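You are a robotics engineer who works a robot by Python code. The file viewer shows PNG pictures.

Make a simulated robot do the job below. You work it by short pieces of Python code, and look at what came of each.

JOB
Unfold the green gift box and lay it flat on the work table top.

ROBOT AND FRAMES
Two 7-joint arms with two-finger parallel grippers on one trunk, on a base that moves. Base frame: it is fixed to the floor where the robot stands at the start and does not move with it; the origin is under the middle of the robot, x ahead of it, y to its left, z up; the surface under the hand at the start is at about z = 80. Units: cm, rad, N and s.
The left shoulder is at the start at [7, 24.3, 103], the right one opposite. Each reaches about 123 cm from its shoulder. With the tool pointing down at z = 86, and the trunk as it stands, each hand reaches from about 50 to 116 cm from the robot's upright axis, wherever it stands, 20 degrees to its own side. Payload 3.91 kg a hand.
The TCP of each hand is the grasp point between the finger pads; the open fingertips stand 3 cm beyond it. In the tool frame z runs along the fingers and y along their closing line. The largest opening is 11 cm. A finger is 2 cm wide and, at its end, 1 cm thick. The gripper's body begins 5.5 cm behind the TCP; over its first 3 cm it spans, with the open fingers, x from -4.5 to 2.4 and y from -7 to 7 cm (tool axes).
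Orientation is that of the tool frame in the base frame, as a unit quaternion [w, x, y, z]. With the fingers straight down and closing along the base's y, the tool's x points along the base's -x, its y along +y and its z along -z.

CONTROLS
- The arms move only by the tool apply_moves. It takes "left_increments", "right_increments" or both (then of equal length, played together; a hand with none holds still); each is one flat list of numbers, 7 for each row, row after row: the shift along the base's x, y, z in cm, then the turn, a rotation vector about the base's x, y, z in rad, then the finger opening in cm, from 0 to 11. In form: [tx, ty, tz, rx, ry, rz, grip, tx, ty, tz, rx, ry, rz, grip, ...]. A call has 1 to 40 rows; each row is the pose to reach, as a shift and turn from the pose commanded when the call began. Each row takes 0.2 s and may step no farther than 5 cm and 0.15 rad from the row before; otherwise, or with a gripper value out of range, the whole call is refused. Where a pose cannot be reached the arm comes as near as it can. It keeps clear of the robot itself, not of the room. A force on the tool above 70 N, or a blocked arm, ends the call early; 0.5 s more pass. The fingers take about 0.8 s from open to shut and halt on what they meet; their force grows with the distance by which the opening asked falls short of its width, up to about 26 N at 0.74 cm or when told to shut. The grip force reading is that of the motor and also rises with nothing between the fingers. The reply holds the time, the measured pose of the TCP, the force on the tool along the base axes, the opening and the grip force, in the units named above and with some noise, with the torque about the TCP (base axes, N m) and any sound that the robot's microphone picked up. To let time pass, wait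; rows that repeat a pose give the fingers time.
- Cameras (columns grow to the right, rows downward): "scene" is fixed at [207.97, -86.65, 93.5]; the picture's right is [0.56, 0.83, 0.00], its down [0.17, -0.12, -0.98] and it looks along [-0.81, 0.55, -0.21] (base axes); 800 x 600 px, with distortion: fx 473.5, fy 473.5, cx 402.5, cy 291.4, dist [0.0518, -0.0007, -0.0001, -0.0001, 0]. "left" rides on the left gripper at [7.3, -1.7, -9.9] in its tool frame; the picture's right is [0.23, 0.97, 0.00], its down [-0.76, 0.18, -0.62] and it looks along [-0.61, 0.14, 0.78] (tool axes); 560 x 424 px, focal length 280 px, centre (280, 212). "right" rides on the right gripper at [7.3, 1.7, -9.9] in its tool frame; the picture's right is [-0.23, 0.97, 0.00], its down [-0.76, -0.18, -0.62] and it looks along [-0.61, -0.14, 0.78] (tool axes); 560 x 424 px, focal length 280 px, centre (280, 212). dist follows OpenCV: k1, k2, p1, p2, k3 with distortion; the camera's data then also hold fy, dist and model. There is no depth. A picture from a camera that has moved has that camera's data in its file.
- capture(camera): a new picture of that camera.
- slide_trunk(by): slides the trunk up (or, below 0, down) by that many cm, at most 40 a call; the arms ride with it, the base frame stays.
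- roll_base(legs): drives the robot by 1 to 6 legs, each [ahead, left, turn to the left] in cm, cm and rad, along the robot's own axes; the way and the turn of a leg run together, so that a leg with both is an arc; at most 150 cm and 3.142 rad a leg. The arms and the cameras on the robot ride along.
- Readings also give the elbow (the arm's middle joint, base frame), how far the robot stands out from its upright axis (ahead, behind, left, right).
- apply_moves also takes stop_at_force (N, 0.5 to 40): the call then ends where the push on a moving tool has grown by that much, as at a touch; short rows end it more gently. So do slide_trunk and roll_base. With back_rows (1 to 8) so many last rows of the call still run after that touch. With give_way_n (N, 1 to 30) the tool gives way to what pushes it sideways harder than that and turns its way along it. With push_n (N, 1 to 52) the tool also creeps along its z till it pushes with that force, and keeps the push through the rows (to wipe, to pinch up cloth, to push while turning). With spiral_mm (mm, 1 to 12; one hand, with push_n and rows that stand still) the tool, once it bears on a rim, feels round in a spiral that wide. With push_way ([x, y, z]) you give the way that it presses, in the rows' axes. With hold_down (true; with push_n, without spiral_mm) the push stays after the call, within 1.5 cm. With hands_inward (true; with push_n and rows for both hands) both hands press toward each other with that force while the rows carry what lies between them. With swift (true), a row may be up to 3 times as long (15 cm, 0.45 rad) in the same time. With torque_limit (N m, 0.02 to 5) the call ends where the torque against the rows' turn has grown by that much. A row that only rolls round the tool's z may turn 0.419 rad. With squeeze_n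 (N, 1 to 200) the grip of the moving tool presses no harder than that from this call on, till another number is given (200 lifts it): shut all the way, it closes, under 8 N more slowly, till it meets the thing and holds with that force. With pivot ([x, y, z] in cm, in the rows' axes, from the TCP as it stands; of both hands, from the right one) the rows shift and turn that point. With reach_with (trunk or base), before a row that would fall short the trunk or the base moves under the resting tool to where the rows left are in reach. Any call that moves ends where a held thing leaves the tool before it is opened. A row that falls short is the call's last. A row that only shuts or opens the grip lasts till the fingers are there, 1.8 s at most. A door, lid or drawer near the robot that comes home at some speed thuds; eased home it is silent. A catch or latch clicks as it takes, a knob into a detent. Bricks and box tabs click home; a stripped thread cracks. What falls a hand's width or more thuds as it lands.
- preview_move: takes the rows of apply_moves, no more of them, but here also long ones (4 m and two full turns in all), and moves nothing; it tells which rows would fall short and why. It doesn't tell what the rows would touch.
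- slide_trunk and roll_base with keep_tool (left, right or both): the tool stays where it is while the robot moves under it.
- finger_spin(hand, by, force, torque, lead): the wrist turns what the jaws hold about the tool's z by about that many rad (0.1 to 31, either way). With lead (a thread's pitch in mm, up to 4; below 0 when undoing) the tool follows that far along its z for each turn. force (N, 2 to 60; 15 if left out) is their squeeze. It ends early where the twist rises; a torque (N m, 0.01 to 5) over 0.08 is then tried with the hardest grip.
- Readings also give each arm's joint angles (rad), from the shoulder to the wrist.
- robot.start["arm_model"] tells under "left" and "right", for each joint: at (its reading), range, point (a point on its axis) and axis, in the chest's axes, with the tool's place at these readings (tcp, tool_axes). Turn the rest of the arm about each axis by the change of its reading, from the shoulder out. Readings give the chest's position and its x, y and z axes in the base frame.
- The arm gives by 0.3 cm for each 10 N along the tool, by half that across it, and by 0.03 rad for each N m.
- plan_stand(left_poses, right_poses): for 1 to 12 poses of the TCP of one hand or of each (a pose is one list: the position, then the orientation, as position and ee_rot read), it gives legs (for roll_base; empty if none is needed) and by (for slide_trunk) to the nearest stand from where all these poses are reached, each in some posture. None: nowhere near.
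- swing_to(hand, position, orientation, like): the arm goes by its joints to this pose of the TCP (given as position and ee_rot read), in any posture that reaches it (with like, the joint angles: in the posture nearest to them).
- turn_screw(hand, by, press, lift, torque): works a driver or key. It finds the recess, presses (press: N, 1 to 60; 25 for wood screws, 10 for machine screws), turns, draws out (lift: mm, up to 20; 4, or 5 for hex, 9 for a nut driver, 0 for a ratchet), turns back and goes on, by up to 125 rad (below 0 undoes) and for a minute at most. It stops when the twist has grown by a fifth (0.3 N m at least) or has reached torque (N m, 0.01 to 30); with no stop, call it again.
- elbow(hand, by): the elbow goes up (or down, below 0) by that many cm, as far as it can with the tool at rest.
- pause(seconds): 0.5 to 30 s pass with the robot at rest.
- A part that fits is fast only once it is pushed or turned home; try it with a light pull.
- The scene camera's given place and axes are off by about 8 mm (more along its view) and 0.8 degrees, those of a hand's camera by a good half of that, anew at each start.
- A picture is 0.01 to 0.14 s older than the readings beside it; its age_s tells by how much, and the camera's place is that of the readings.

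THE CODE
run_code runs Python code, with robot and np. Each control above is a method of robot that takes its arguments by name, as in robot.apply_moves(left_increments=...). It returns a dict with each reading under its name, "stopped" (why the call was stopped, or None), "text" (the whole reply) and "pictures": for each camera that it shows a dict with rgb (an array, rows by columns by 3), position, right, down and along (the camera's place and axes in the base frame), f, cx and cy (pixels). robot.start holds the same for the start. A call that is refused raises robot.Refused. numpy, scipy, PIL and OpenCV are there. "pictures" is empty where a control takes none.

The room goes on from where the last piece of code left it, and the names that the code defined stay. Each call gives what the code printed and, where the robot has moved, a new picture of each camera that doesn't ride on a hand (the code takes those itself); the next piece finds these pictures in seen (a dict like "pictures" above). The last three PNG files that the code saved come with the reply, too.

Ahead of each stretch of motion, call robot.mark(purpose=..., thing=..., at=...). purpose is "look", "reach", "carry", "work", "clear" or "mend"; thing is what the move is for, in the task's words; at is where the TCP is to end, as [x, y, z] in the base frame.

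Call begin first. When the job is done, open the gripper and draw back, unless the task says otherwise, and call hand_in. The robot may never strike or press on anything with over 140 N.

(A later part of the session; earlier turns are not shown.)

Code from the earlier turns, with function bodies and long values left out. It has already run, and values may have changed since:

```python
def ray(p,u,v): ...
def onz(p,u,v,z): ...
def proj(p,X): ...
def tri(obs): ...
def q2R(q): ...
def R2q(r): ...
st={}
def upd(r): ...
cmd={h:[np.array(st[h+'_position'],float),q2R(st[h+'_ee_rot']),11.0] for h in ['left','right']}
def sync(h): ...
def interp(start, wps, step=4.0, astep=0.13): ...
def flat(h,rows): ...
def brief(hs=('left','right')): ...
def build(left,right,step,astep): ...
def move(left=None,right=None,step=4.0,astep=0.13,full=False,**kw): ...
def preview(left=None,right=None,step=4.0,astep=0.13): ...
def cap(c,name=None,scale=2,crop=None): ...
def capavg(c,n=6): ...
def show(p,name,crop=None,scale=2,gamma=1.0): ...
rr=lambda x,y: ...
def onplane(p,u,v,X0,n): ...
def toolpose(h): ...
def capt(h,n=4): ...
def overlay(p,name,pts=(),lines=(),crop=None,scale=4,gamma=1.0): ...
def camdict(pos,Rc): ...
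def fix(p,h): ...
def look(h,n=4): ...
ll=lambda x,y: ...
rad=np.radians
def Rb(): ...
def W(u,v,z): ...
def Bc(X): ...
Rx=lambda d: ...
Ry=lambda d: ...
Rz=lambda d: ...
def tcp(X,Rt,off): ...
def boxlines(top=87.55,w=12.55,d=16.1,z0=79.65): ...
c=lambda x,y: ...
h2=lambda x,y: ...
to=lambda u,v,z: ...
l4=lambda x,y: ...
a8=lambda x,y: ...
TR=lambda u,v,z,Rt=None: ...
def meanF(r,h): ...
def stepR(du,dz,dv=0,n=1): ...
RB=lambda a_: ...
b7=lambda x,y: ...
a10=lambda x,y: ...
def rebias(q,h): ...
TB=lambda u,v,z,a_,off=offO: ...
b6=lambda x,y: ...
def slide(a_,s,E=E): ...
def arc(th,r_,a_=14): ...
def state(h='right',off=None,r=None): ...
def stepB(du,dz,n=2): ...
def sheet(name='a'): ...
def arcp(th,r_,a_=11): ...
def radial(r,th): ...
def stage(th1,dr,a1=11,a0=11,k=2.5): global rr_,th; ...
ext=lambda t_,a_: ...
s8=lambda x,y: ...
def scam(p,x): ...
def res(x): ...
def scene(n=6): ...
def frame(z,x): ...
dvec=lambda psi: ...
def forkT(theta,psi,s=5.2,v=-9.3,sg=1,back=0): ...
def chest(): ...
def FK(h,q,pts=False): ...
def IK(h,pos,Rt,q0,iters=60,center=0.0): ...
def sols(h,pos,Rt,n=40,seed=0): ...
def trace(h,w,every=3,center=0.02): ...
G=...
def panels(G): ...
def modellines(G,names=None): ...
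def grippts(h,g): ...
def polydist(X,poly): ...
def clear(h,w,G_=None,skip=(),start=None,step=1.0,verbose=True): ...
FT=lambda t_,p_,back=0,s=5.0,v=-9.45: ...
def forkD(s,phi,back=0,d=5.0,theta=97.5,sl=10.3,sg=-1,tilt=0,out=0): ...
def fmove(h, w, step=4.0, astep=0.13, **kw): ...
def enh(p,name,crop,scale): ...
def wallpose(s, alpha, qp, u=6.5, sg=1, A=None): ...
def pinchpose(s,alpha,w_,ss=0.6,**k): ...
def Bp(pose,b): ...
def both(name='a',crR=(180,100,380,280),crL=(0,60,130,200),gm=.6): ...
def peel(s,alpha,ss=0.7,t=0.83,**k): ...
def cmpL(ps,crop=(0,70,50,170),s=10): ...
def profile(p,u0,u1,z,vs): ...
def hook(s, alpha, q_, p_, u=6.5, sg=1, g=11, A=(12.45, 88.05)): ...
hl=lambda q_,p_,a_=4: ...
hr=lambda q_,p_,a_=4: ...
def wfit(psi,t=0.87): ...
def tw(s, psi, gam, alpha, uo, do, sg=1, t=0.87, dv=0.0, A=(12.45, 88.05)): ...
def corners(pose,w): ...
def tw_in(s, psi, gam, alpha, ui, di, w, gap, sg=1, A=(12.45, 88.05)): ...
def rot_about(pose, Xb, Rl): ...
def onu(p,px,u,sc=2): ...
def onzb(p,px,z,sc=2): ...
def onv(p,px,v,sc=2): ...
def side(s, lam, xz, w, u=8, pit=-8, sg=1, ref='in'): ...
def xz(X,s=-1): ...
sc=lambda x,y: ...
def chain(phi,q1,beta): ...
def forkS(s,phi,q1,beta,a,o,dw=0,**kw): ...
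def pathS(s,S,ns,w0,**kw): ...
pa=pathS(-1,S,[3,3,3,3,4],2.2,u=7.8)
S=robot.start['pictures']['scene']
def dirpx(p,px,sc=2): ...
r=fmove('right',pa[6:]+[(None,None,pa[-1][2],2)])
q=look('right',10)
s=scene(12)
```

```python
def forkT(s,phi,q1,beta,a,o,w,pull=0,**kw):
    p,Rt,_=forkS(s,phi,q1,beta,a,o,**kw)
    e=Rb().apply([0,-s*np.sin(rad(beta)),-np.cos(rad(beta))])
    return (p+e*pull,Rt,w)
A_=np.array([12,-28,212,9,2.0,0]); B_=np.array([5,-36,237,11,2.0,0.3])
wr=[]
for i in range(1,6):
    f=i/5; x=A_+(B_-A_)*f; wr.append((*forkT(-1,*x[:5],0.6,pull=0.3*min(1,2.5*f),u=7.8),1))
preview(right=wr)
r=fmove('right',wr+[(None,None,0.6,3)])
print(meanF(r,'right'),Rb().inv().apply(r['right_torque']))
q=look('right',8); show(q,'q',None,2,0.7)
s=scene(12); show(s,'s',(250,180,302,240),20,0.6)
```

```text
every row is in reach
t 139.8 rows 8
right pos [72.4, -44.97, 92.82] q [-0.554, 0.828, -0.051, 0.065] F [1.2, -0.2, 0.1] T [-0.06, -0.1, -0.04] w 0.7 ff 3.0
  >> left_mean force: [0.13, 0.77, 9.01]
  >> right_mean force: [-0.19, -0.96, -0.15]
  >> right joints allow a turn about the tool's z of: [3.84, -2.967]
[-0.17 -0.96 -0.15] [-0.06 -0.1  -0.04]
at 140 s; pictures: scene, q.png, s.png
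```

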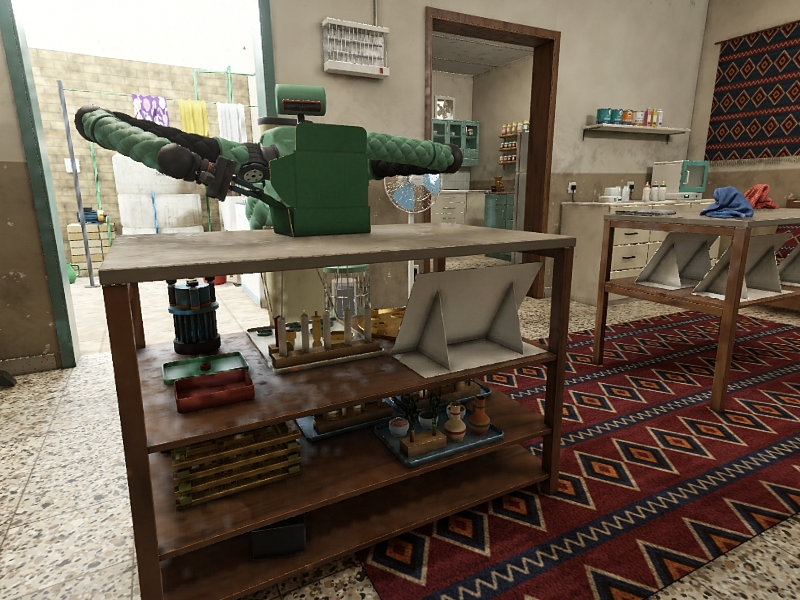

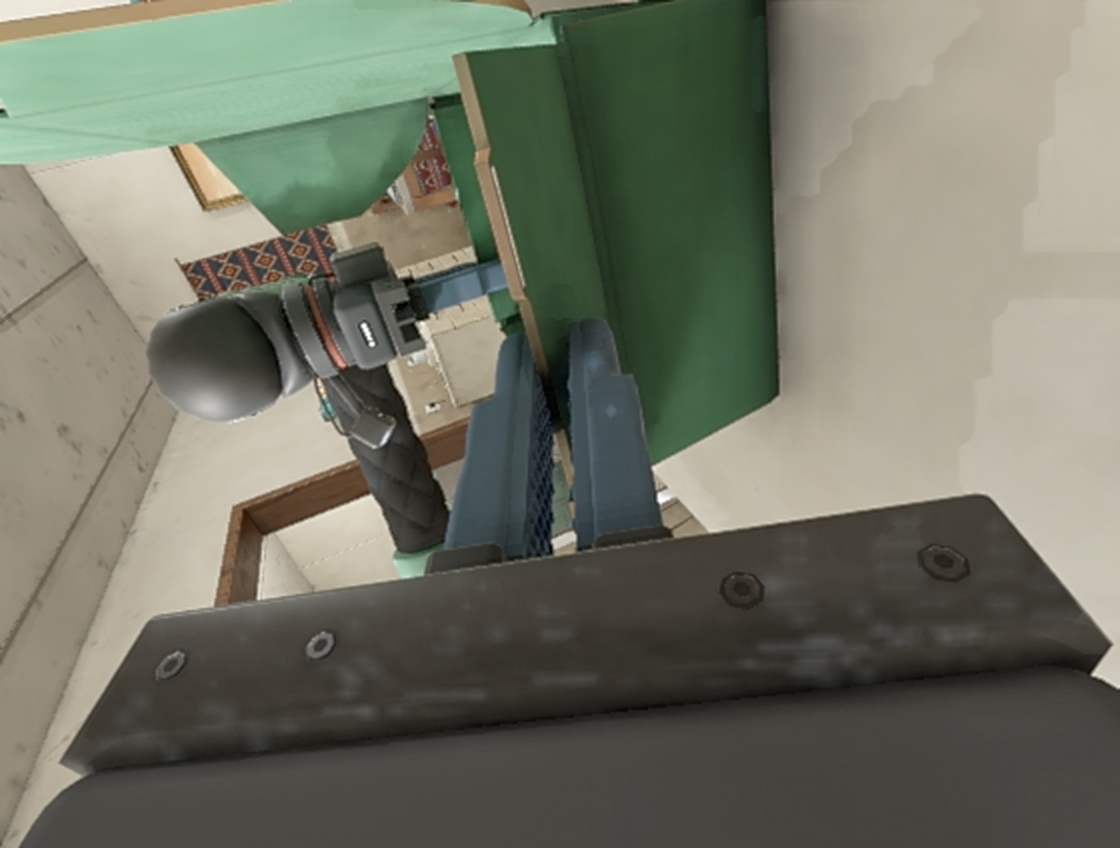

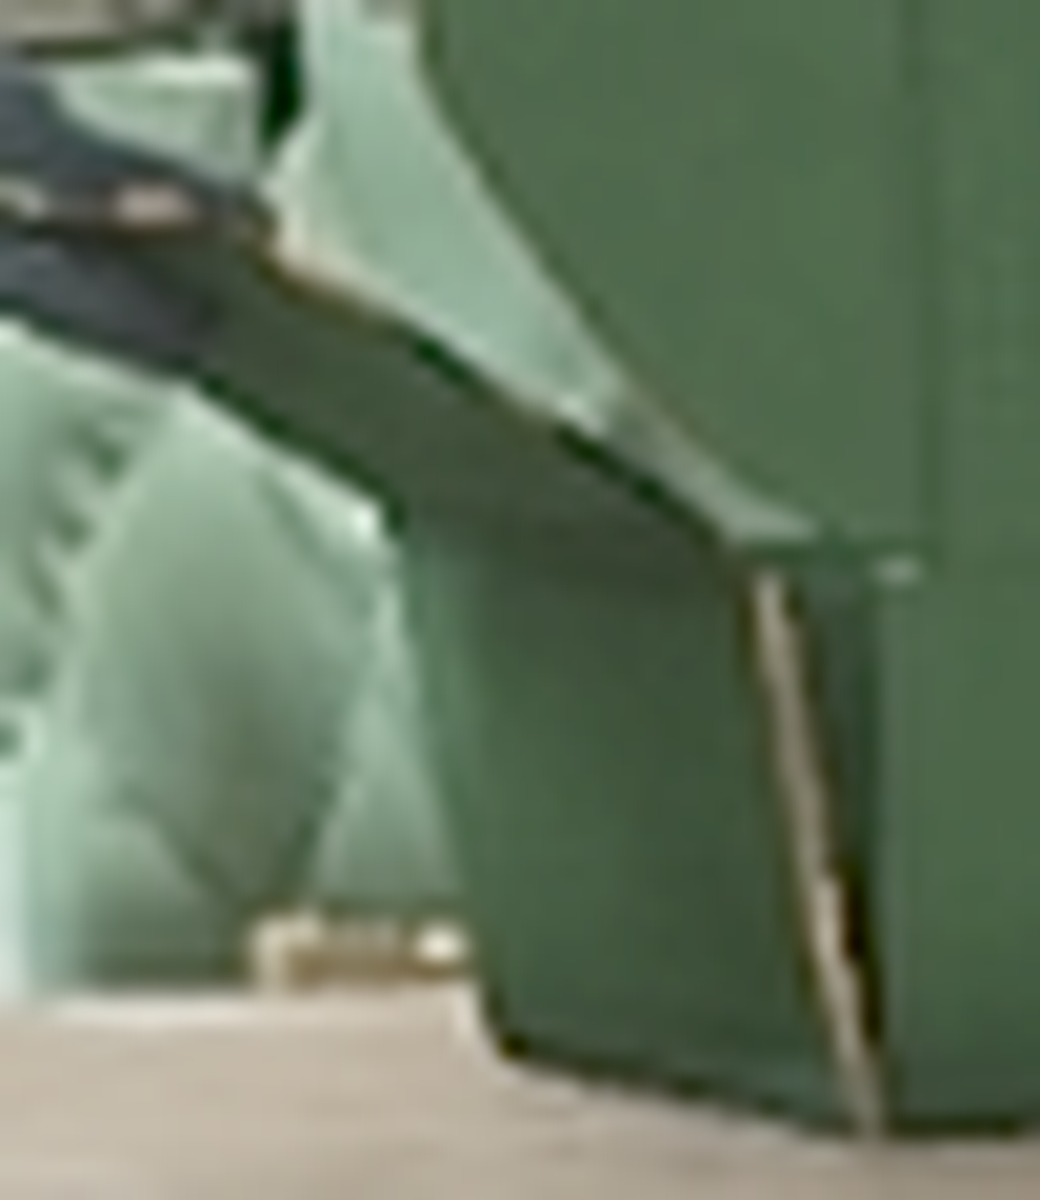

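```python
from scipy.ndimage import map_coordinates, gaussian_filter1d
def profile(p,s_,angs,us,dist=19.5):
    # mean brightness along lines parallel to u, by view angle (outward of straight down) from the camera
    o=Bc(p['position']); out=[]
    for a in angs:
        X=np.array([W(u_,o[1]+s_*np.sin(rad(a))*dist,o[2]-np.cos(rad(a))*dist) for u_ in us])
        px=np.array(proj(p,X)); out.append([map_coordinates(p['rgb'][:,:,k].astype(float),[px[:,1],px[:,0]],order=1).mean() for k in range(3)])
    return np.array(out)
q=look('right',12)
print(np.round(xz(Bc(q['position'])),2))
angs=np.arange(-70,-62,0.2); pr=profile(q,-1,angs,np.linspace(8,14,60))
for a,v_ in zip(angs,pr): print(round(a,1),np.round(v_,1))
show(q,'q2',(255,0,315,60),20,0.5)
for px in [(467,52),(767,30),(778,393)]:
    d=dirpx(q,px); print(px,round(np.degrees(np.arctan2(-d[1],-d[2])),2))
```

```text
[19.37 15.19]
-70.0 [28.7 47.  26.3]
-69.8 [28.3 45.8 25.9]
-69.6 [27.5 43.7 24.9]
-69.4 [26.  40.7 23.4]
-69.2 [22.7 35.7 20.3]
-69.0 [16.2 28.1 14.2]
-68.8 [15.8 27.4 14.2]
-68.6 [17.2 29.  15.6]
-68.4 [18.1 30.1 16.6]
-68.2 [17.5 29.3 16. ]
-68.0 [15.8 27.5 14.3]
-67.8 [15.7 27.2 13.9]
-67.6 [17.4 29.1 15.3]
-67.4 [17.9 29.9 15.8]
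-67.2 [17.7 30.1 15.7]
-67.0 [17.8 30.5 15.8]
-66.8 [18.3 31.5 16.3]
-66.6 [19.  32.8 17.1]
-66.4 [19.7 34.1 17.8]
-66.2 [20.2 35.1 18.5]
-66.0 [20.7 36.  19. ]
-65.8 [21.1 36.8 19.4]
-65.6 [21.8 37.7 19.9]
-65.4 [22.5 38.8 20.6]
-65.2 [23.1 40.  21.1]
-65.0 [23.8 40.9 21.8]
-64.8 [24.4 41.7 22.3]
-64.6 [24.8 42.4 22.6]
-64.4 [25.1 43.  23. ]
-64.2 [25.4 43.4 23.3]
-64.0 [25.5 43.8 23.4]
-63.8 [25.8 44.2 23.7]
-63.6 [25.8 44.4 23.8]
-63.4 [25.9 44.7 23.9]
-63.2 [26.1 45.  24.1]
-63.0 [26.2 45.2 24.2]
-62.8 [26.3 45.3 24.2]
-62.6 [26.3 45.4 24.3]
-62.4 [26.3 45.6 24.3]
-62.2 [26.5 45.8 24.5]
(467, 52) -76.59
(767, 30) -52.14
(778, 393) -52.38
at 140 s; pictures: q2.png
```

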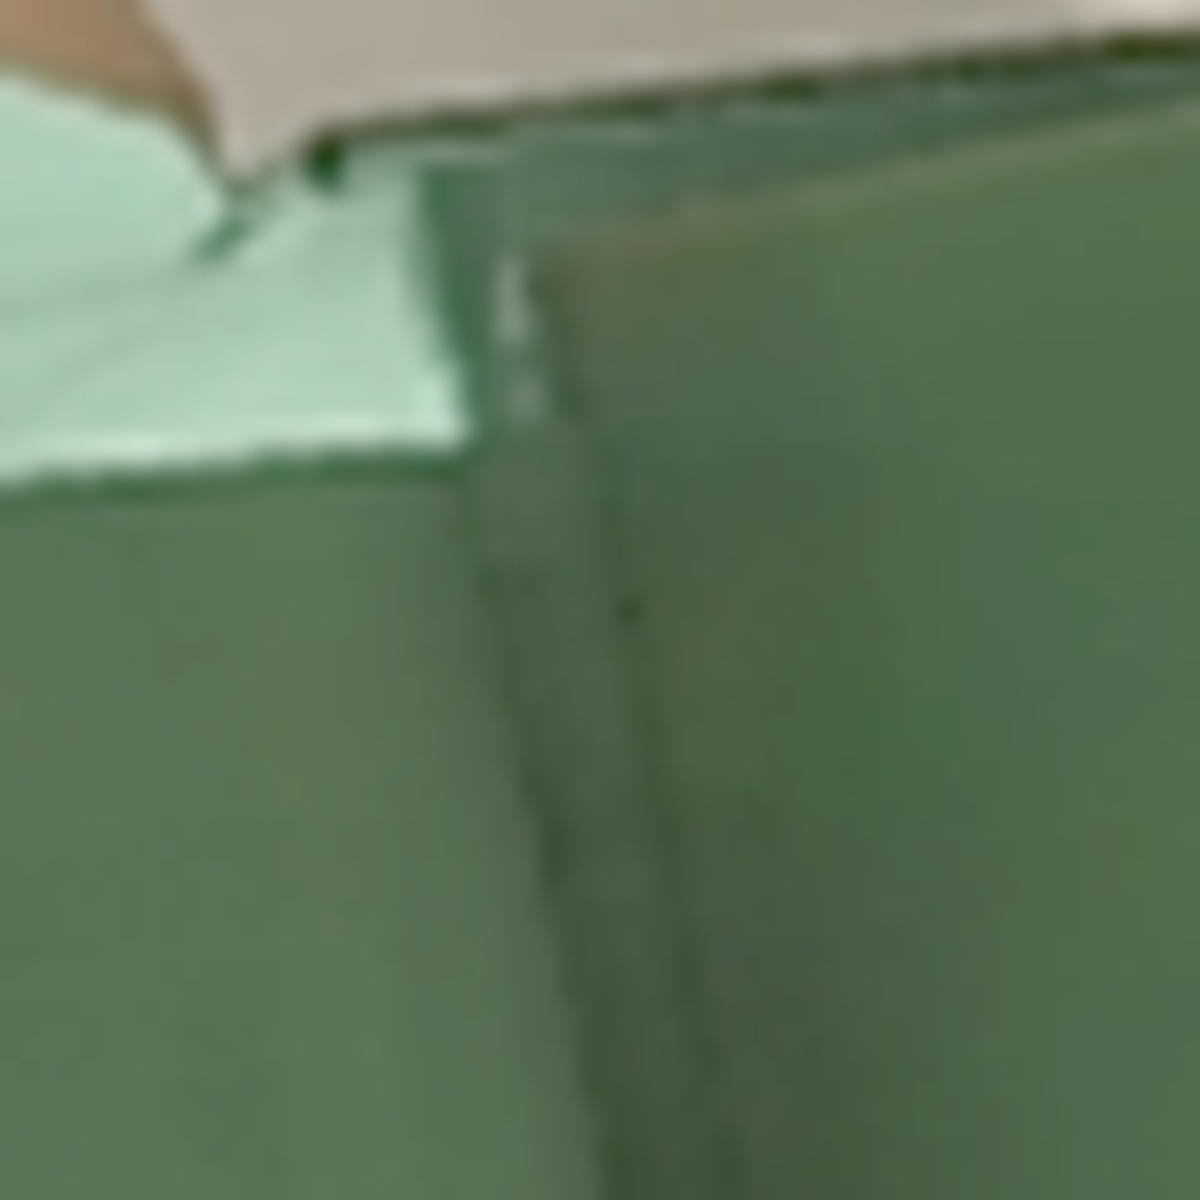

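```python
def ch2(phi,q1,psi,d):
    # outer-surface hinges; angles outward from upright; point on the outer face at d from the last crease
    e=lambda a:np.array([np.sin(rad(a)),np.cos(rad(a))])
    return np.array([0.15,-0.15])+8.0*e(phi)+0.87*e(phi-q1)+d*e(psi)
print(np.round([xz(c_) for c_ in corners((np.array(st['right_position']),q2R(st['right_ee_rot'])),0.7)],2),ch2(10,-29,57.8,5.7),ch2(10,-29,57.8,7.7))
robot.mark(purpose='work',thing='right inner panel',at=list(side(-1,0,ch2(0,15,-27,6.0),3,u=7.8,ref='out')[0]))
wr=[(*side(-1,-52,ch2(8,-22,40,5.7)+[0.3,-0.25],1.4,u=7.8,ref='out'),3),
    (*side(-1,-27,ch2(4,-8,10,5.8),2.4,u=7.8,ref='out'),4),
    (*side(-1,-12,ch2(0,4,-10,5.9),3.0,u=7.8,ref='out'),2),
    (*side(-1,0,ch2(0,15,-27,6.0),3.0,u=7.8,ref='out'),2),(None,None,3.0,2)]
preview(right=wr)
r=fmove('right',wr)
print(meanF(r,'right'),Rb().inv().apply(r['right_torque']))
q=look('right',8); show(q,'q',None,2,0.7)
s=scene(8); show(s,'s',(250,180,302,240),20,0.6)
```

```text
[[ 5.45 11.76]
 [ 5.71 11.86]
 [ 5.72 11.11]
 [ 5.98 11.22]] [ 6.91 11.44] [ 8.6  12.51]
every row is in reach
t 142.8 rows 14
right pos [72.51, -32.14, 97.26] q [0.006, 0.997, -0.014, 0.072] F [-1.0, -0.3, 0.7] T [0.0, 0.0, -0.01] w 2.97 ff 0.3
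  >> left_mean force: [0.27, 0.27, 9.5]
  >> right_mean force: [-0.32, -0.45, 0.08]
  >> right joints allow a turn about the tool's z of: [2.269, -3.84]
[-0.31 -0.46  0.08] [ 0.    0.   -0.01]
at 143 s; pictures: scene, q.png, s.png
```

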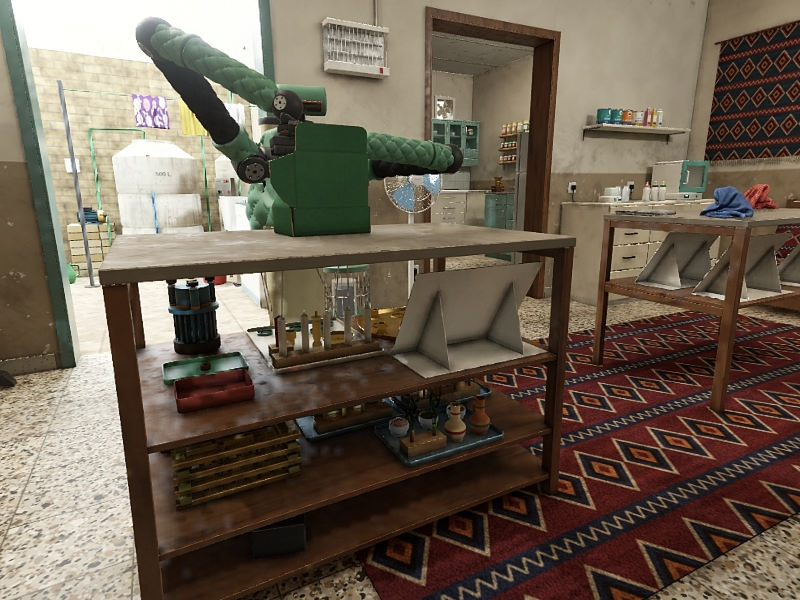

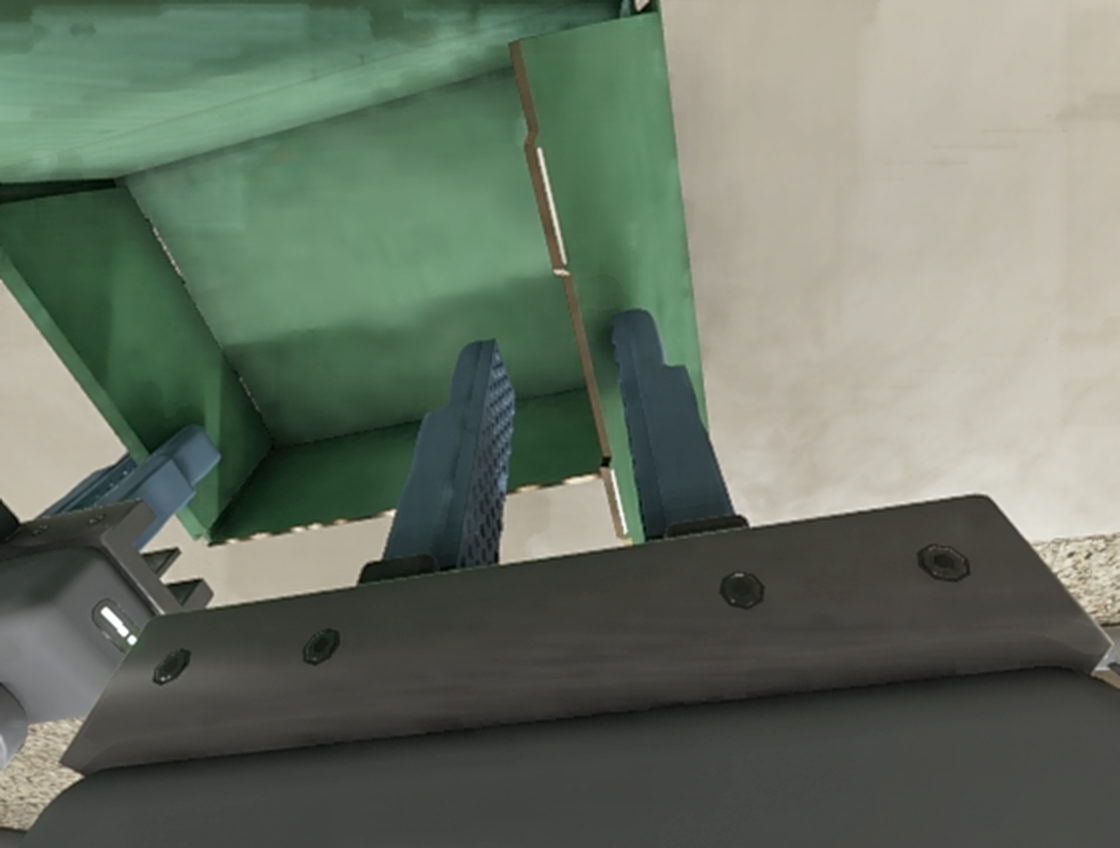

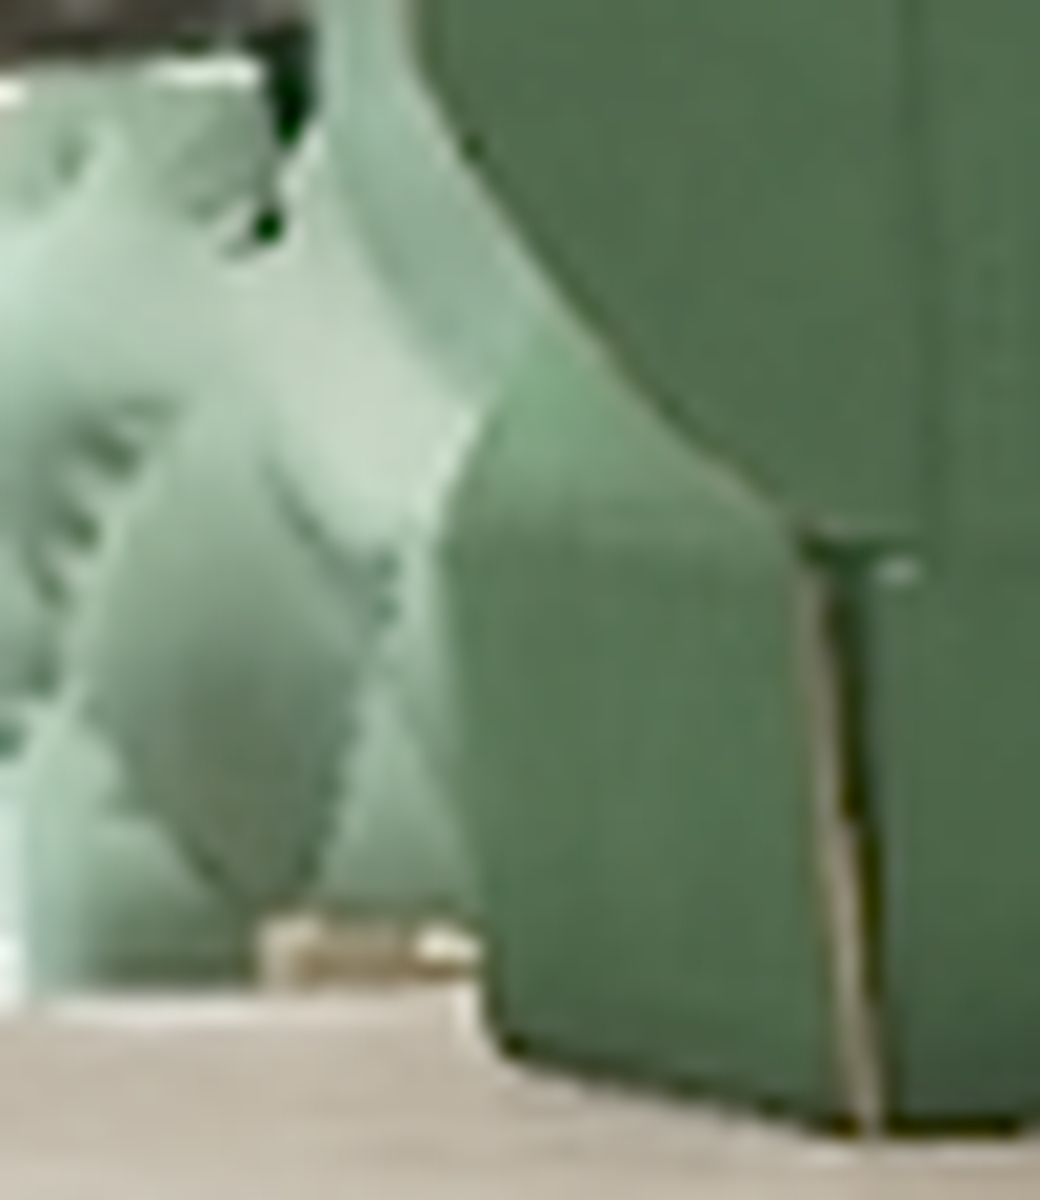

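```python
print(np.round(xz(Bc(q['position'])),2))
for px in [(523,42),(511,44),(660,14),(705,420),(578,325)]:
    d=dirpx(q,px); print(px,round(np.degrees(np.arctan2(-d[1],-d[2])),2))
print(np.round([xz(c_) for c_ in corners((np.array(st['right_position']),q2R(st['right_ee_rot'])),2.97)],2))
print([np.round(onzb(q,px,80.33),2) for px in [(120,178),(273,446),(585,388),(512,70)]],[np.round(onzb(q,px,88.05),2) for px in [(0,248),(208,528),(0,275),(200,540)]])
show(q,'q2',(300,0,350,50),20,0.6)
```

```text
[-2.29 28.22]
(523, 42) -3.66
(511, 44) -4.69
(660, 14) 7.84
(705, 420) 7.66
(578, 325) -4.37
[[-5.83 13.93]
 [-5.82 14.22]
 [-2.86 13.96]
 [-2.85 14.25]]
[array([15.31, 11.71, 80.33]), array([ 0.02, 11.75, 80.33]), array([-0.14, -7.47, 80.33]), array([15.29, -7.5 , 80.33])] [array([13.75, 11.56, 88.05]), array([ 0.11, 11.16, 88.05]), array([12.9 , 12.28, 88.05]), array([-0.5 , 11.97, 88.05])]
at 143 s; pictures: q2.png
```

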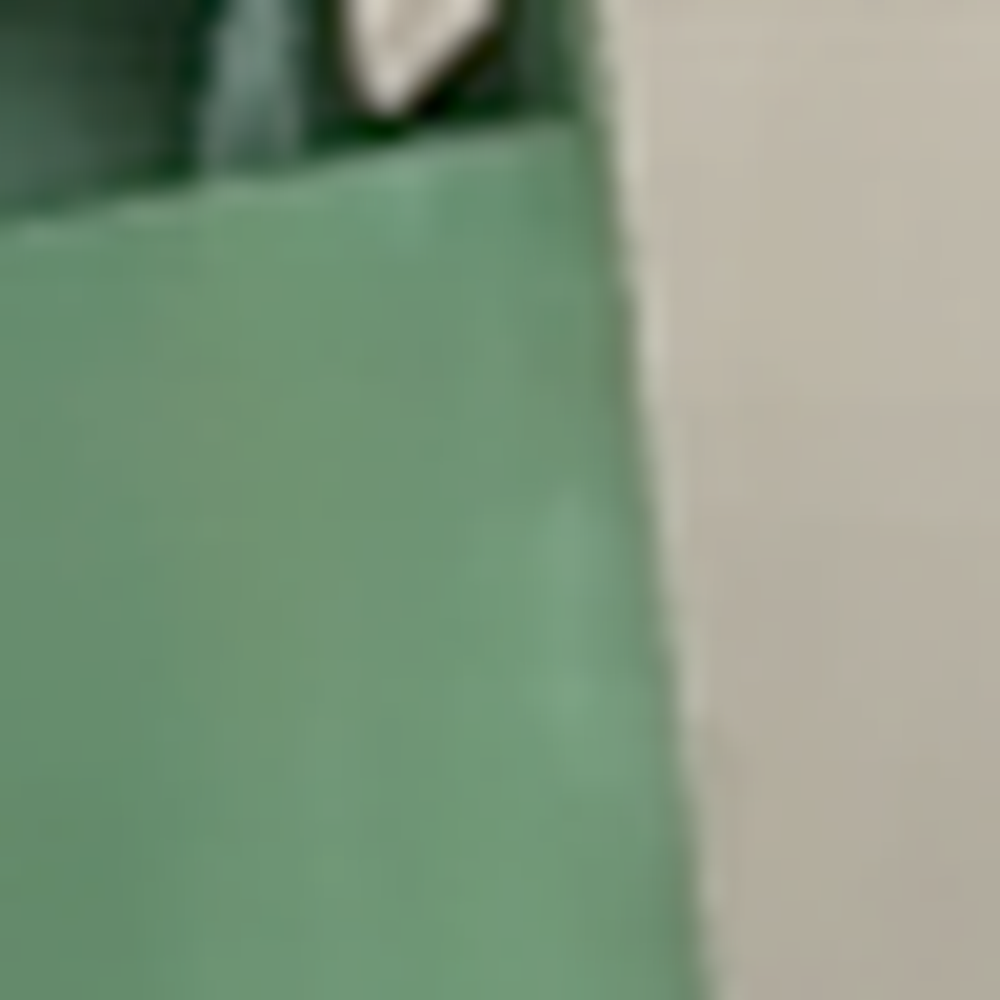

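```python
L0=(cmd['left'][0].copy(),cmd['left'][1])
def tilt(pose,tau,s=1):
    # tip the box about its bottom edge on side s
    return rot_about(pose,(0,s*12.45,80.05),Rx(-s*tau))
def sidept(Phi,tau,L=13.9,s=-1):
    P=np.array([0.15,-0.15])+L*np.array([np.sin(rad(Phi)),np.cos(rad(Phi))])+0.27*np.array([-np.cos(rad(Phi)),np.sin(rad(Phi))])
    O_=np.array([-24.75,-0.15]); c_,s__=np.cos(rad(tau)),np.sin(rad(tau)); d=P-O_
    return O_+np.array([c_*d[0]-s__*d[1],s__*d[0]+c_*d[1]])
Phis=np.linspace(-22,110.5,14)[1:]; taus=np.clip((Phis-35)/65,0,1); taus=9.2*(3*taus**2-2*taus**3)
wr=[];wl=[]
for Ph,ta in zip(Phis,taus):
    pit=-8*np.clip((90-Ph)/45,0,1)
    wr.append((*side(-1,0,sidept(Ph,ta),3.6,u=7.8,pit=pit),1)); wl.append((*tilt(L0,ta),0,1))
print(np.round([sidept(a,b) for a,b in zip(Phis,taus)],1).tolist())
wr.append((None,None,3.6,2)); wl.append((None,None,0,2))
robot.mark(purpose='work',thing='right side of the green gift box',at=list(wr[-2][0]))
preview(left=wl,right=wr)
r=move(left=wl,right=wr)
print(meanF(r,'left'),meanF(r,'right'),Rb().inv().apply(r['left_torque']))
s=scene(8); show(s,'s',(210,150,390,250),7,0.7)
```

```text
[[-3.0, 13.4], [-0.5, 13.7], [2.0, 13.6], [4.4, 13.1], [6.6, 12.1], [8.7, 10.9], [10.3, 9.8], [11.6, 9.0], [12.5, 8.2], [13.2, 7.3], [13.6, 5.9], [13.7, 3.8], [13.5, 1.4]]
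every row is in reach
t 145.8 rows 15
left pos [69.18, -10.76, 88.54] q [-0.002, 0.013, 0.997, -0.077] F [1.9, -0.6, 5.5] T [0.06, 0.01, -0.02] w 0.87 ff 26.1
right pos [72.47, -51.79, 84.53] q [0.003, 1.0, -0.013, 0.001] F [0.5, -0.5, 1.3] T [0.04, -0.01, 0.01] w 3.56 ff 0.1
  >> left_mean force: [1.09, -0.42, 6.15]
  >> right_mean force: [0.05, -1.12, 1.77]
  >> left joints allow a turn about the tool's z of: [1.222, -4.712]
  >> right joints allow a turn about the tool's z of: [2.793, -3.491]
[ 1.1  -0.39  6.15] [ 0.08 -1.12  1.77] [ 0.06  0.01 -0.02]
at 146 s; pictures: scene, s.png
```

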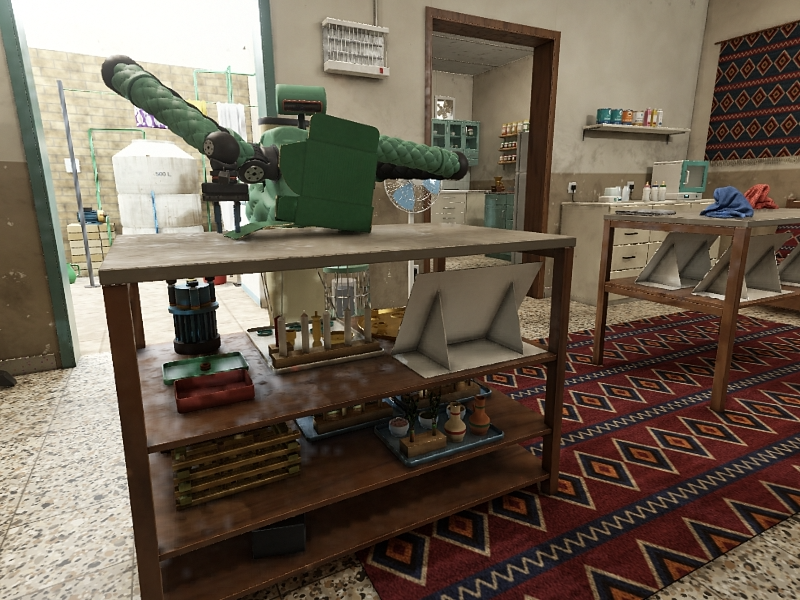

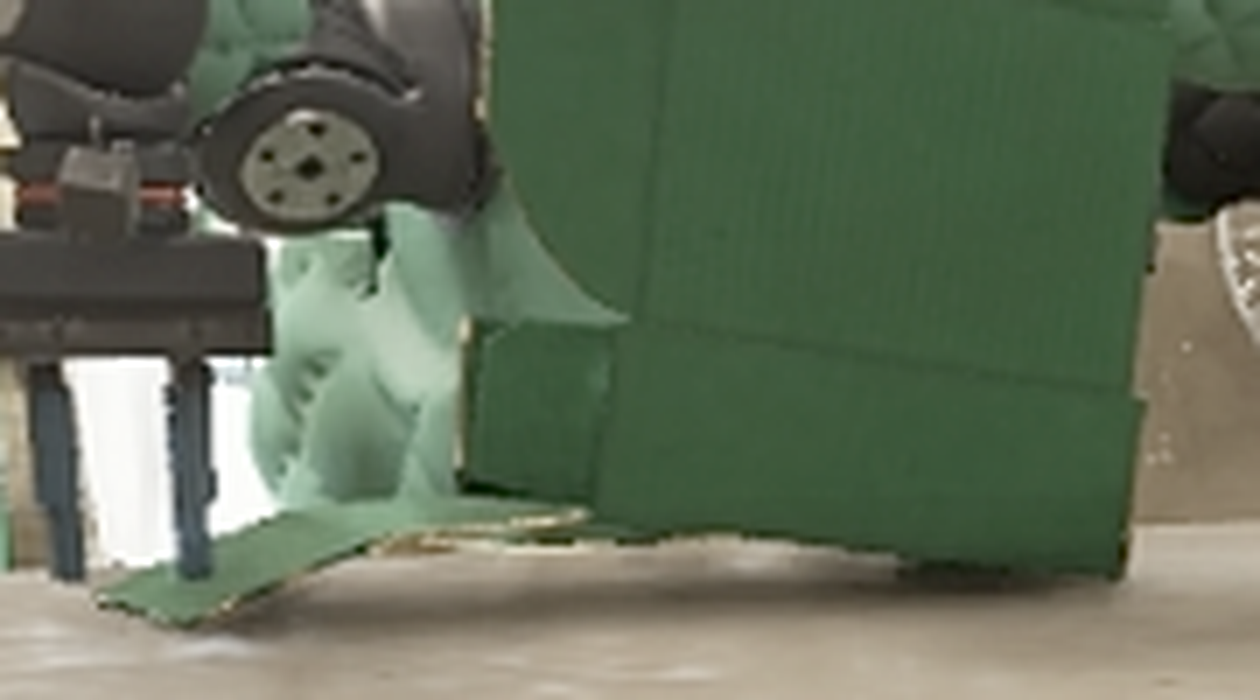

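```python
def scn(x,y,x0,y0,k): return ((x/k+x0)*2,(y/k+y0)*2)
P=[xz(onu(s,scn(*px,210,150,7),u_)) for px,u_ in [((1122,578),15.8),((590,512),15.8),((585,514),15.75),((378,548),15.75),((355,556),15.25),((190,626),15.25)]]
print(np.round(P,2))
for a,b in ((0,1),(2,3),(4,5)):
    d=P[b]-P[a]; print(round(np.degrees(np.arctan2(d[1],d[0])),1),round(np.linalg.norm(d),2))
show(s,'s',(220,210,310,245),14,0.7)
q=look('right',4); show(q,'q',None,2,0.8)
```

```text
[[-24.19  -0.11]
 [ -0.06   3.84]
 [  0.13   3.77]
 [  8.46   2.83]
 [  9.21   2.52]
 [ 15.57   0.21]]
9.3 24.45
-6.5 8.38
-20.0 6.76
at 146 s; pictures: s.png, q.png
```

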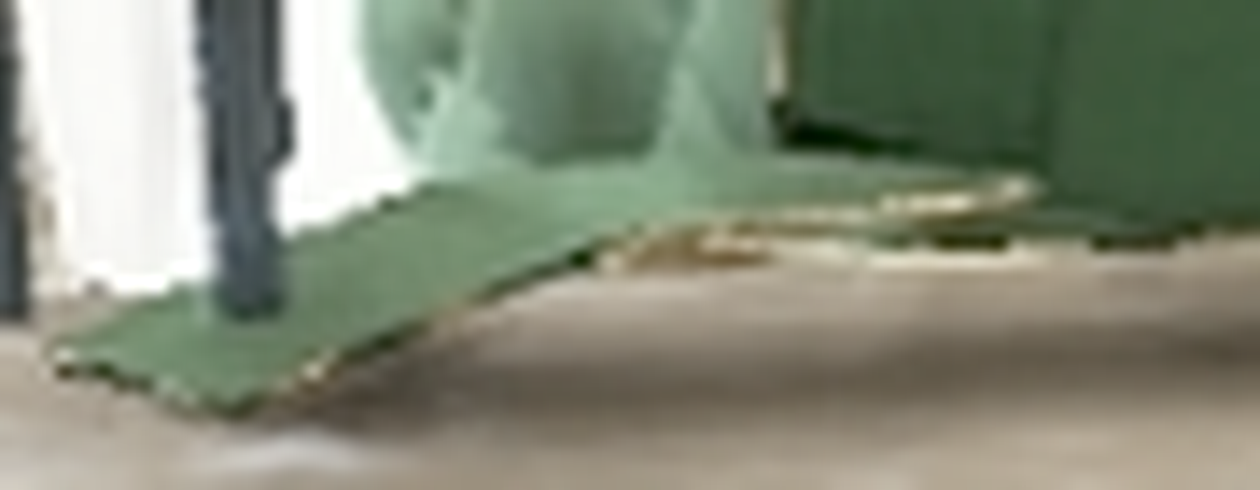

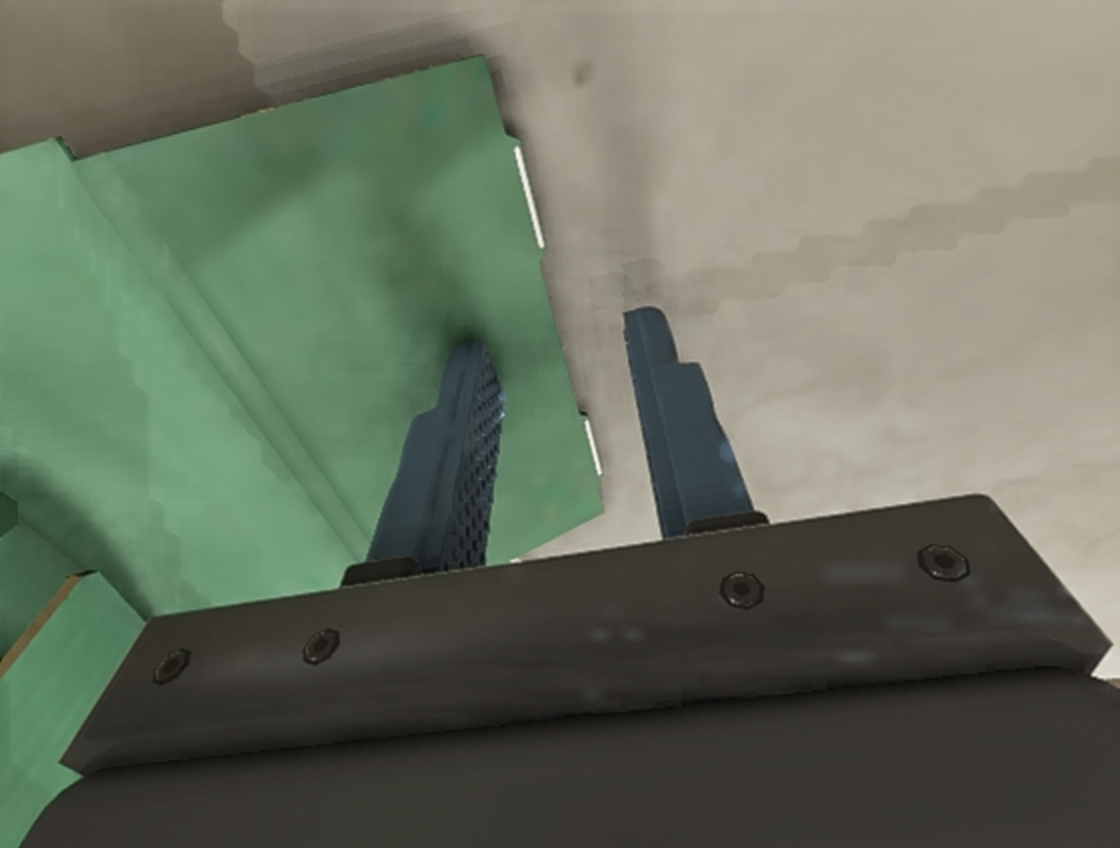

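```python
def untilt(X,tau=9.2): 
    return Rx(tau).apply(np.array(X)-[0,12.45,80.05])+[0,12.45,80.05]
def ray2(p,px):
    o,d=ray(p,px[0]/2-.5,px[1]/2-.5); return Bc(o),Rb().inv().apply(d)
for px in [(468,322),(460,470),(612,330),(597,503)]:
    print(px,[np.round(untilt(onu(s,scn(*px,210,150,7),u_)),1).tolist() for u_ in ((9,10) if px[0]<500 else (16.3,))])
def earpose(s,x,u,z,lean,w,pit=0):
    Rl=Rx(-s*lean)*Ry(pit); zt=Rl.apply([0,0,-1]); xt=Rl.apply([0,-s,0])
    return (W(*(np.array([u,s*(12.3+x),80.2+z])-3*zt)),frame(zt,xt),w)
G.update(outR=0,s1R=0,s2R=0,earFR=76,earBR=76)
mid=earpose(-1,9,7.8,9,8,5)
wr=[(cmd['right'][0]+[0,0,2.5],Rz(8)*cmd['right'][1],3.6,2),(mid[0],Rz(-25)*mid[1],4.5,8),(*earpose(-1,0.5,7.8,9.8,3,6),4),(*earpose(-1,-2.4,7.8,8.6,0,6),2)]
clear('right',wr); preview(right=wr+[(*earpose(-1,5.5,11.4,5.2,35,11),4),(*earpose(-1,5.5,4.5,5.2,35,11),4)])
```

```text
(468, 322) [[9.0, -15.9, 87.0], [10.0, -16.2, 86.9]]
(460, 470) [[9.0, -15.7, 81.0], [10.0, -16.0, 81.0]]
(612, 330) [[16.3, -12.5, 87.2]]
(597, 503) [[16.3, -12.5, 80.4]]
right {'dustR': (np.float64(1.48), 0.48, [9.3, 3.9, -9.0]), 'earBR': (np.float64(1.42), 0.94, [-1.0, 4.0, 3.0]), 'earFR': (np.float64(1.41), 0.94, [-1.0, -4.0, 3.0])}
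every row is in reach
at 146 s; pictures: scene
```

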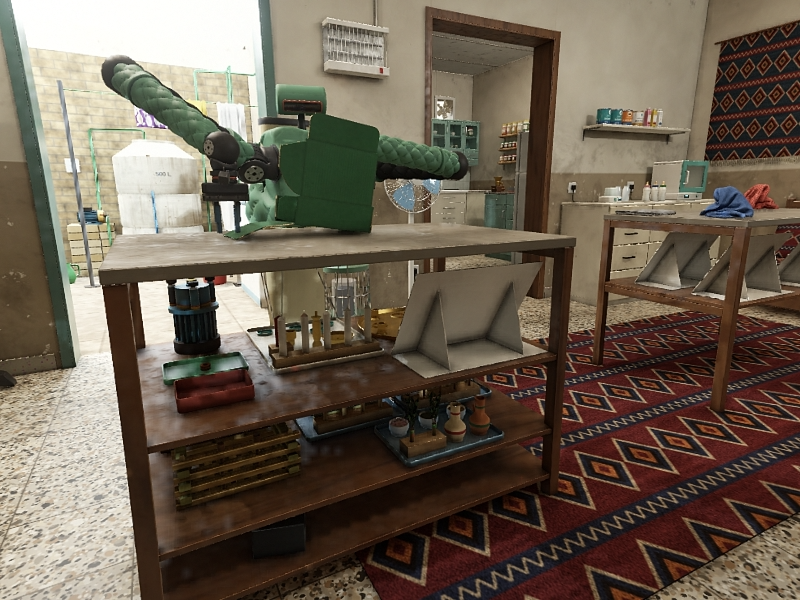

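```python
G.update(earFR=58,earBR=58)
wr=[(cmd['right'][0]+[0,0,2.0],Rz(8)*cmd['right'][1],3.6,2),(mid[0],Rz(-25)*mid[1],4.5,8),(*earpose(-1,0.8,7.8,8.6,6,5.2),4)]
wl=[(*tilt(L0,9.2*(1-f)),0,1) for f in np.linspace(0,1,6)[1:]]
clear('right',wr)
robot.mark(purpose='reach',thing='right ears of the green gift box',at=list(wr[-1][0]))
r=move(left=wl,right=wr)
q=look('right',4); show(q,'q',None,2,0.8)
s=scene(8); show(s,'s',(210,190,330,250),10,0.7)
```

```text
right {'dustR': (np.float64(1.45), 0.55, [9.3, 3.9, -9.0]), 'earBR': (np.float64(0.56), 0.97, [-1.0, 3.6, 3.0]), 'earFR': (np.float64(0.56), 0.93, [-1.0, -2.5, 3.0]), 'innerR': (np.float64(1.89), 0.03, [-1.0, -1.8, 3.0])}
t 149.2 rows 14
left pos [69.21, -12.01, 88.69] q [-0.002, 0.012, 1.0, 0.002] F [-1.3, 2.1, 7.9] T [-0.01, 0.16, -0.14] w 0.87 ff 26.4
right pos [72.97, -37.72, 91.73] q [-0.032, 0.717, 0.695, 0.041] F [0.5, -0.6, 0.9] T [0.0, 0.04, -0.01] w 5.18 ff 0.1
  >> left joints allow a turn about the tool's z of: [1.222, -4.712]
  >> right joints allow a turn about the tool's z of: [4.189, -2.094]
at 149 s; pictures: scene, q.png, s.png
```

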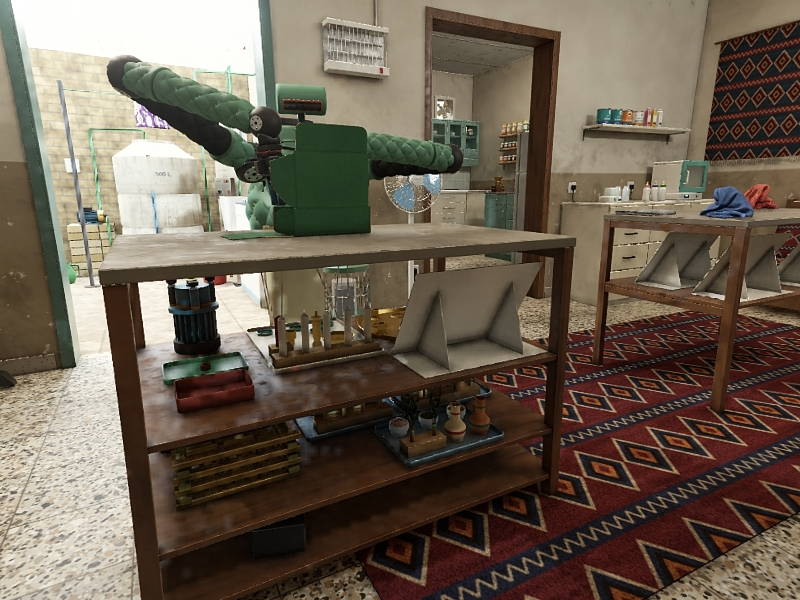

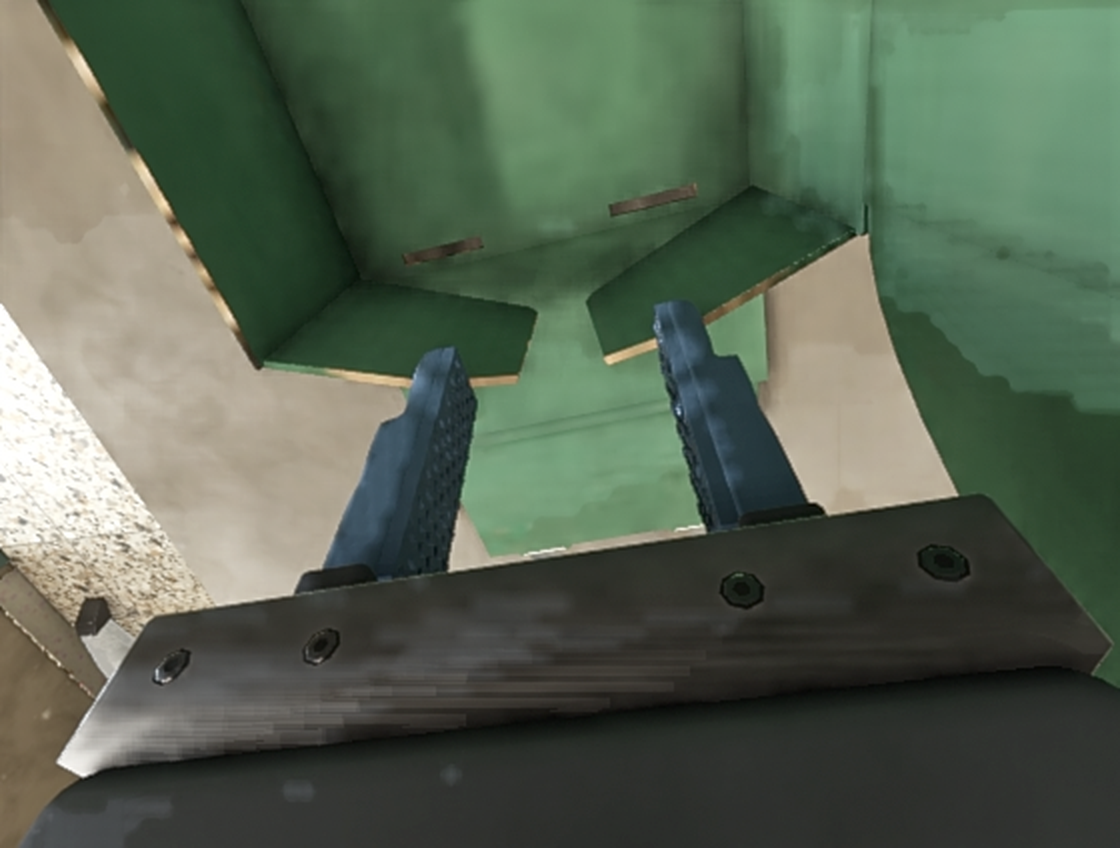

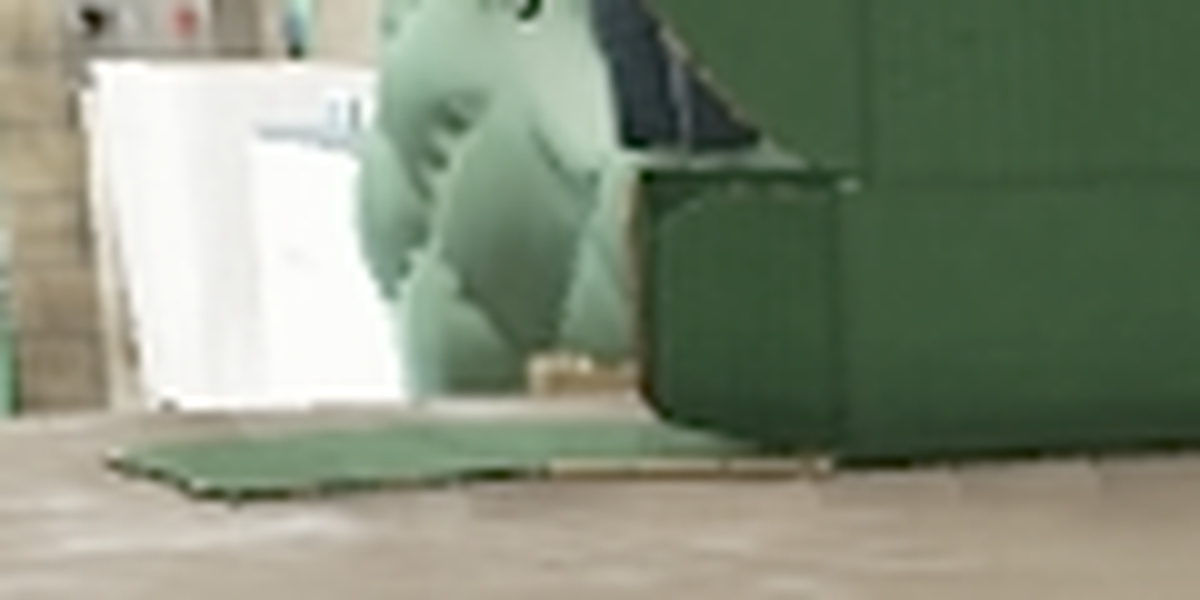

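```python
for n,px,zs in [('F top hinge',(265,365),(87.4,)),('F far top',(518,380),(86.8,87.3)),('F far bot',(537,311),(81.2,81.8)),('F bot hinge',(360,281),(80.4,)),('wall corner',(258,368),(88,)),
             ('B top hinge',(855,233),(87.4,)),('B far top',(607,361),(86.8,87.3)),('B far bot',(586,302),(81.2,81.8)),('B bot hinge',(750,186),(80.4,)),('lidcrease',(866,205),(88,)),('slots',(403,260),(80.33,)),('slots',(697,190),(80.33,)),('crease',(560,243),(80.33,)),('strip',(560,418),(80.33,)),('strip',(560,428),(80.33,)),('side edge',(766,330),(80.33,)),('side edge',(405,405),(80.33,))]:
    print(n,[np.round(onzb(q,px,z),2).tolist() for z in zs])
print(np.round(Bc(q['position']),2))
sc_=lambda px:scn(*px,210,190,10)
o1,d1=ray2(s,sc_((637,185))); print(np.round(o1+d1*(9.3-o1[0])/d1[0],2))
```

```text
F top hinge [[-1.07, -12.07, 87.4]]
F far top [[6.16, -14.55, 86.8], [6.27, -14.31, 87.3]]
F far bot [[6.5, -14.45, 81.2], [6.59, -14.24, 81.8]]
F bot hinge [[-0.3, -11.89, 80.4]]
wall corner [[-0.9, -11.9, 88.0]]
B top hinge [[16.07, -12.04, 87.4]]
B far top [[9.04, -14.53, 86.8], [9.06, -14.28, 87.3]]
B far bot [[8.49, -14.53, 81.2], [8.53, -14.31, 81.8]]
B bot hinge [[15.23, -11.83, 80.4]]
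lidcrease [[16.05, -11.21, 88.0]]
slots [[1.7, -11.51, 80.33]]
slots [[13.34, -11.54, 80.33]]
crease [[7.95, -12.27, 80.33]]
strip [[6.1, -20.07, 80.33]]
strip [[5.97, -20.61, 80.33]]
side edge [[15.59, -17.74, 80.33]]
side edge [[-0.74, -17.81, 80.33]]
[  9.66  -6.86 102.56]
[  9.3  -15.65  87.95]
at 149 s; pictures: none, as the robot has not moved
```

```python
G.update(earFR=71,earBR=71)
wr=[(*earpose(-1,-0.5,7.5,7.8,6,5.2),1),(*earpose(-1,-0.5,7.5,5.5,8,5.2),2),(*earpose(-1,2.6,7.5,5.2,22,8.5),3),(*earpose(-1,4.8,8.2,5.2,33,11),2),(*earpose(-1,5.5,10.8,5.2,35,11),2),(None,None,11,1)]
clear('right',wr,skip=('earFR','earBR'))
robot.mark(purpose='work',thing='right ears of the green gift box',at=list(wr[-2][0]))
r=move(right=wr)
q=look('right',4); show(q,'q',None,2,0.8)
print(np.round(corners((np.array(r['right_position']),q2R(r['right_ee_rot'])),13),2))
```

```text
right {'dustR': (np.float64(1.69), 0.72, [2.4, 7.0, -5.5])}
t 151.8 rows 11
right pos [75.54, -43.95, 87.82] q [-0.207, 0.683, 0.665, 0.219] F [-0.1, -0.4, -0.2] T [-0.03, 0.05, 0.04] w 10.98 ff 0.1
  >> right joints allow a turn about the tool's z of: [5.061, -1.745]
[[  4.29 -18.73  84.74]
 [  4.29 -17.09  85.88]
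 [ 17.29 -18.78  84.85]
 [ 17.29 -17.15  86.  ]]
at 152 s; pictures: scene, q.png
```

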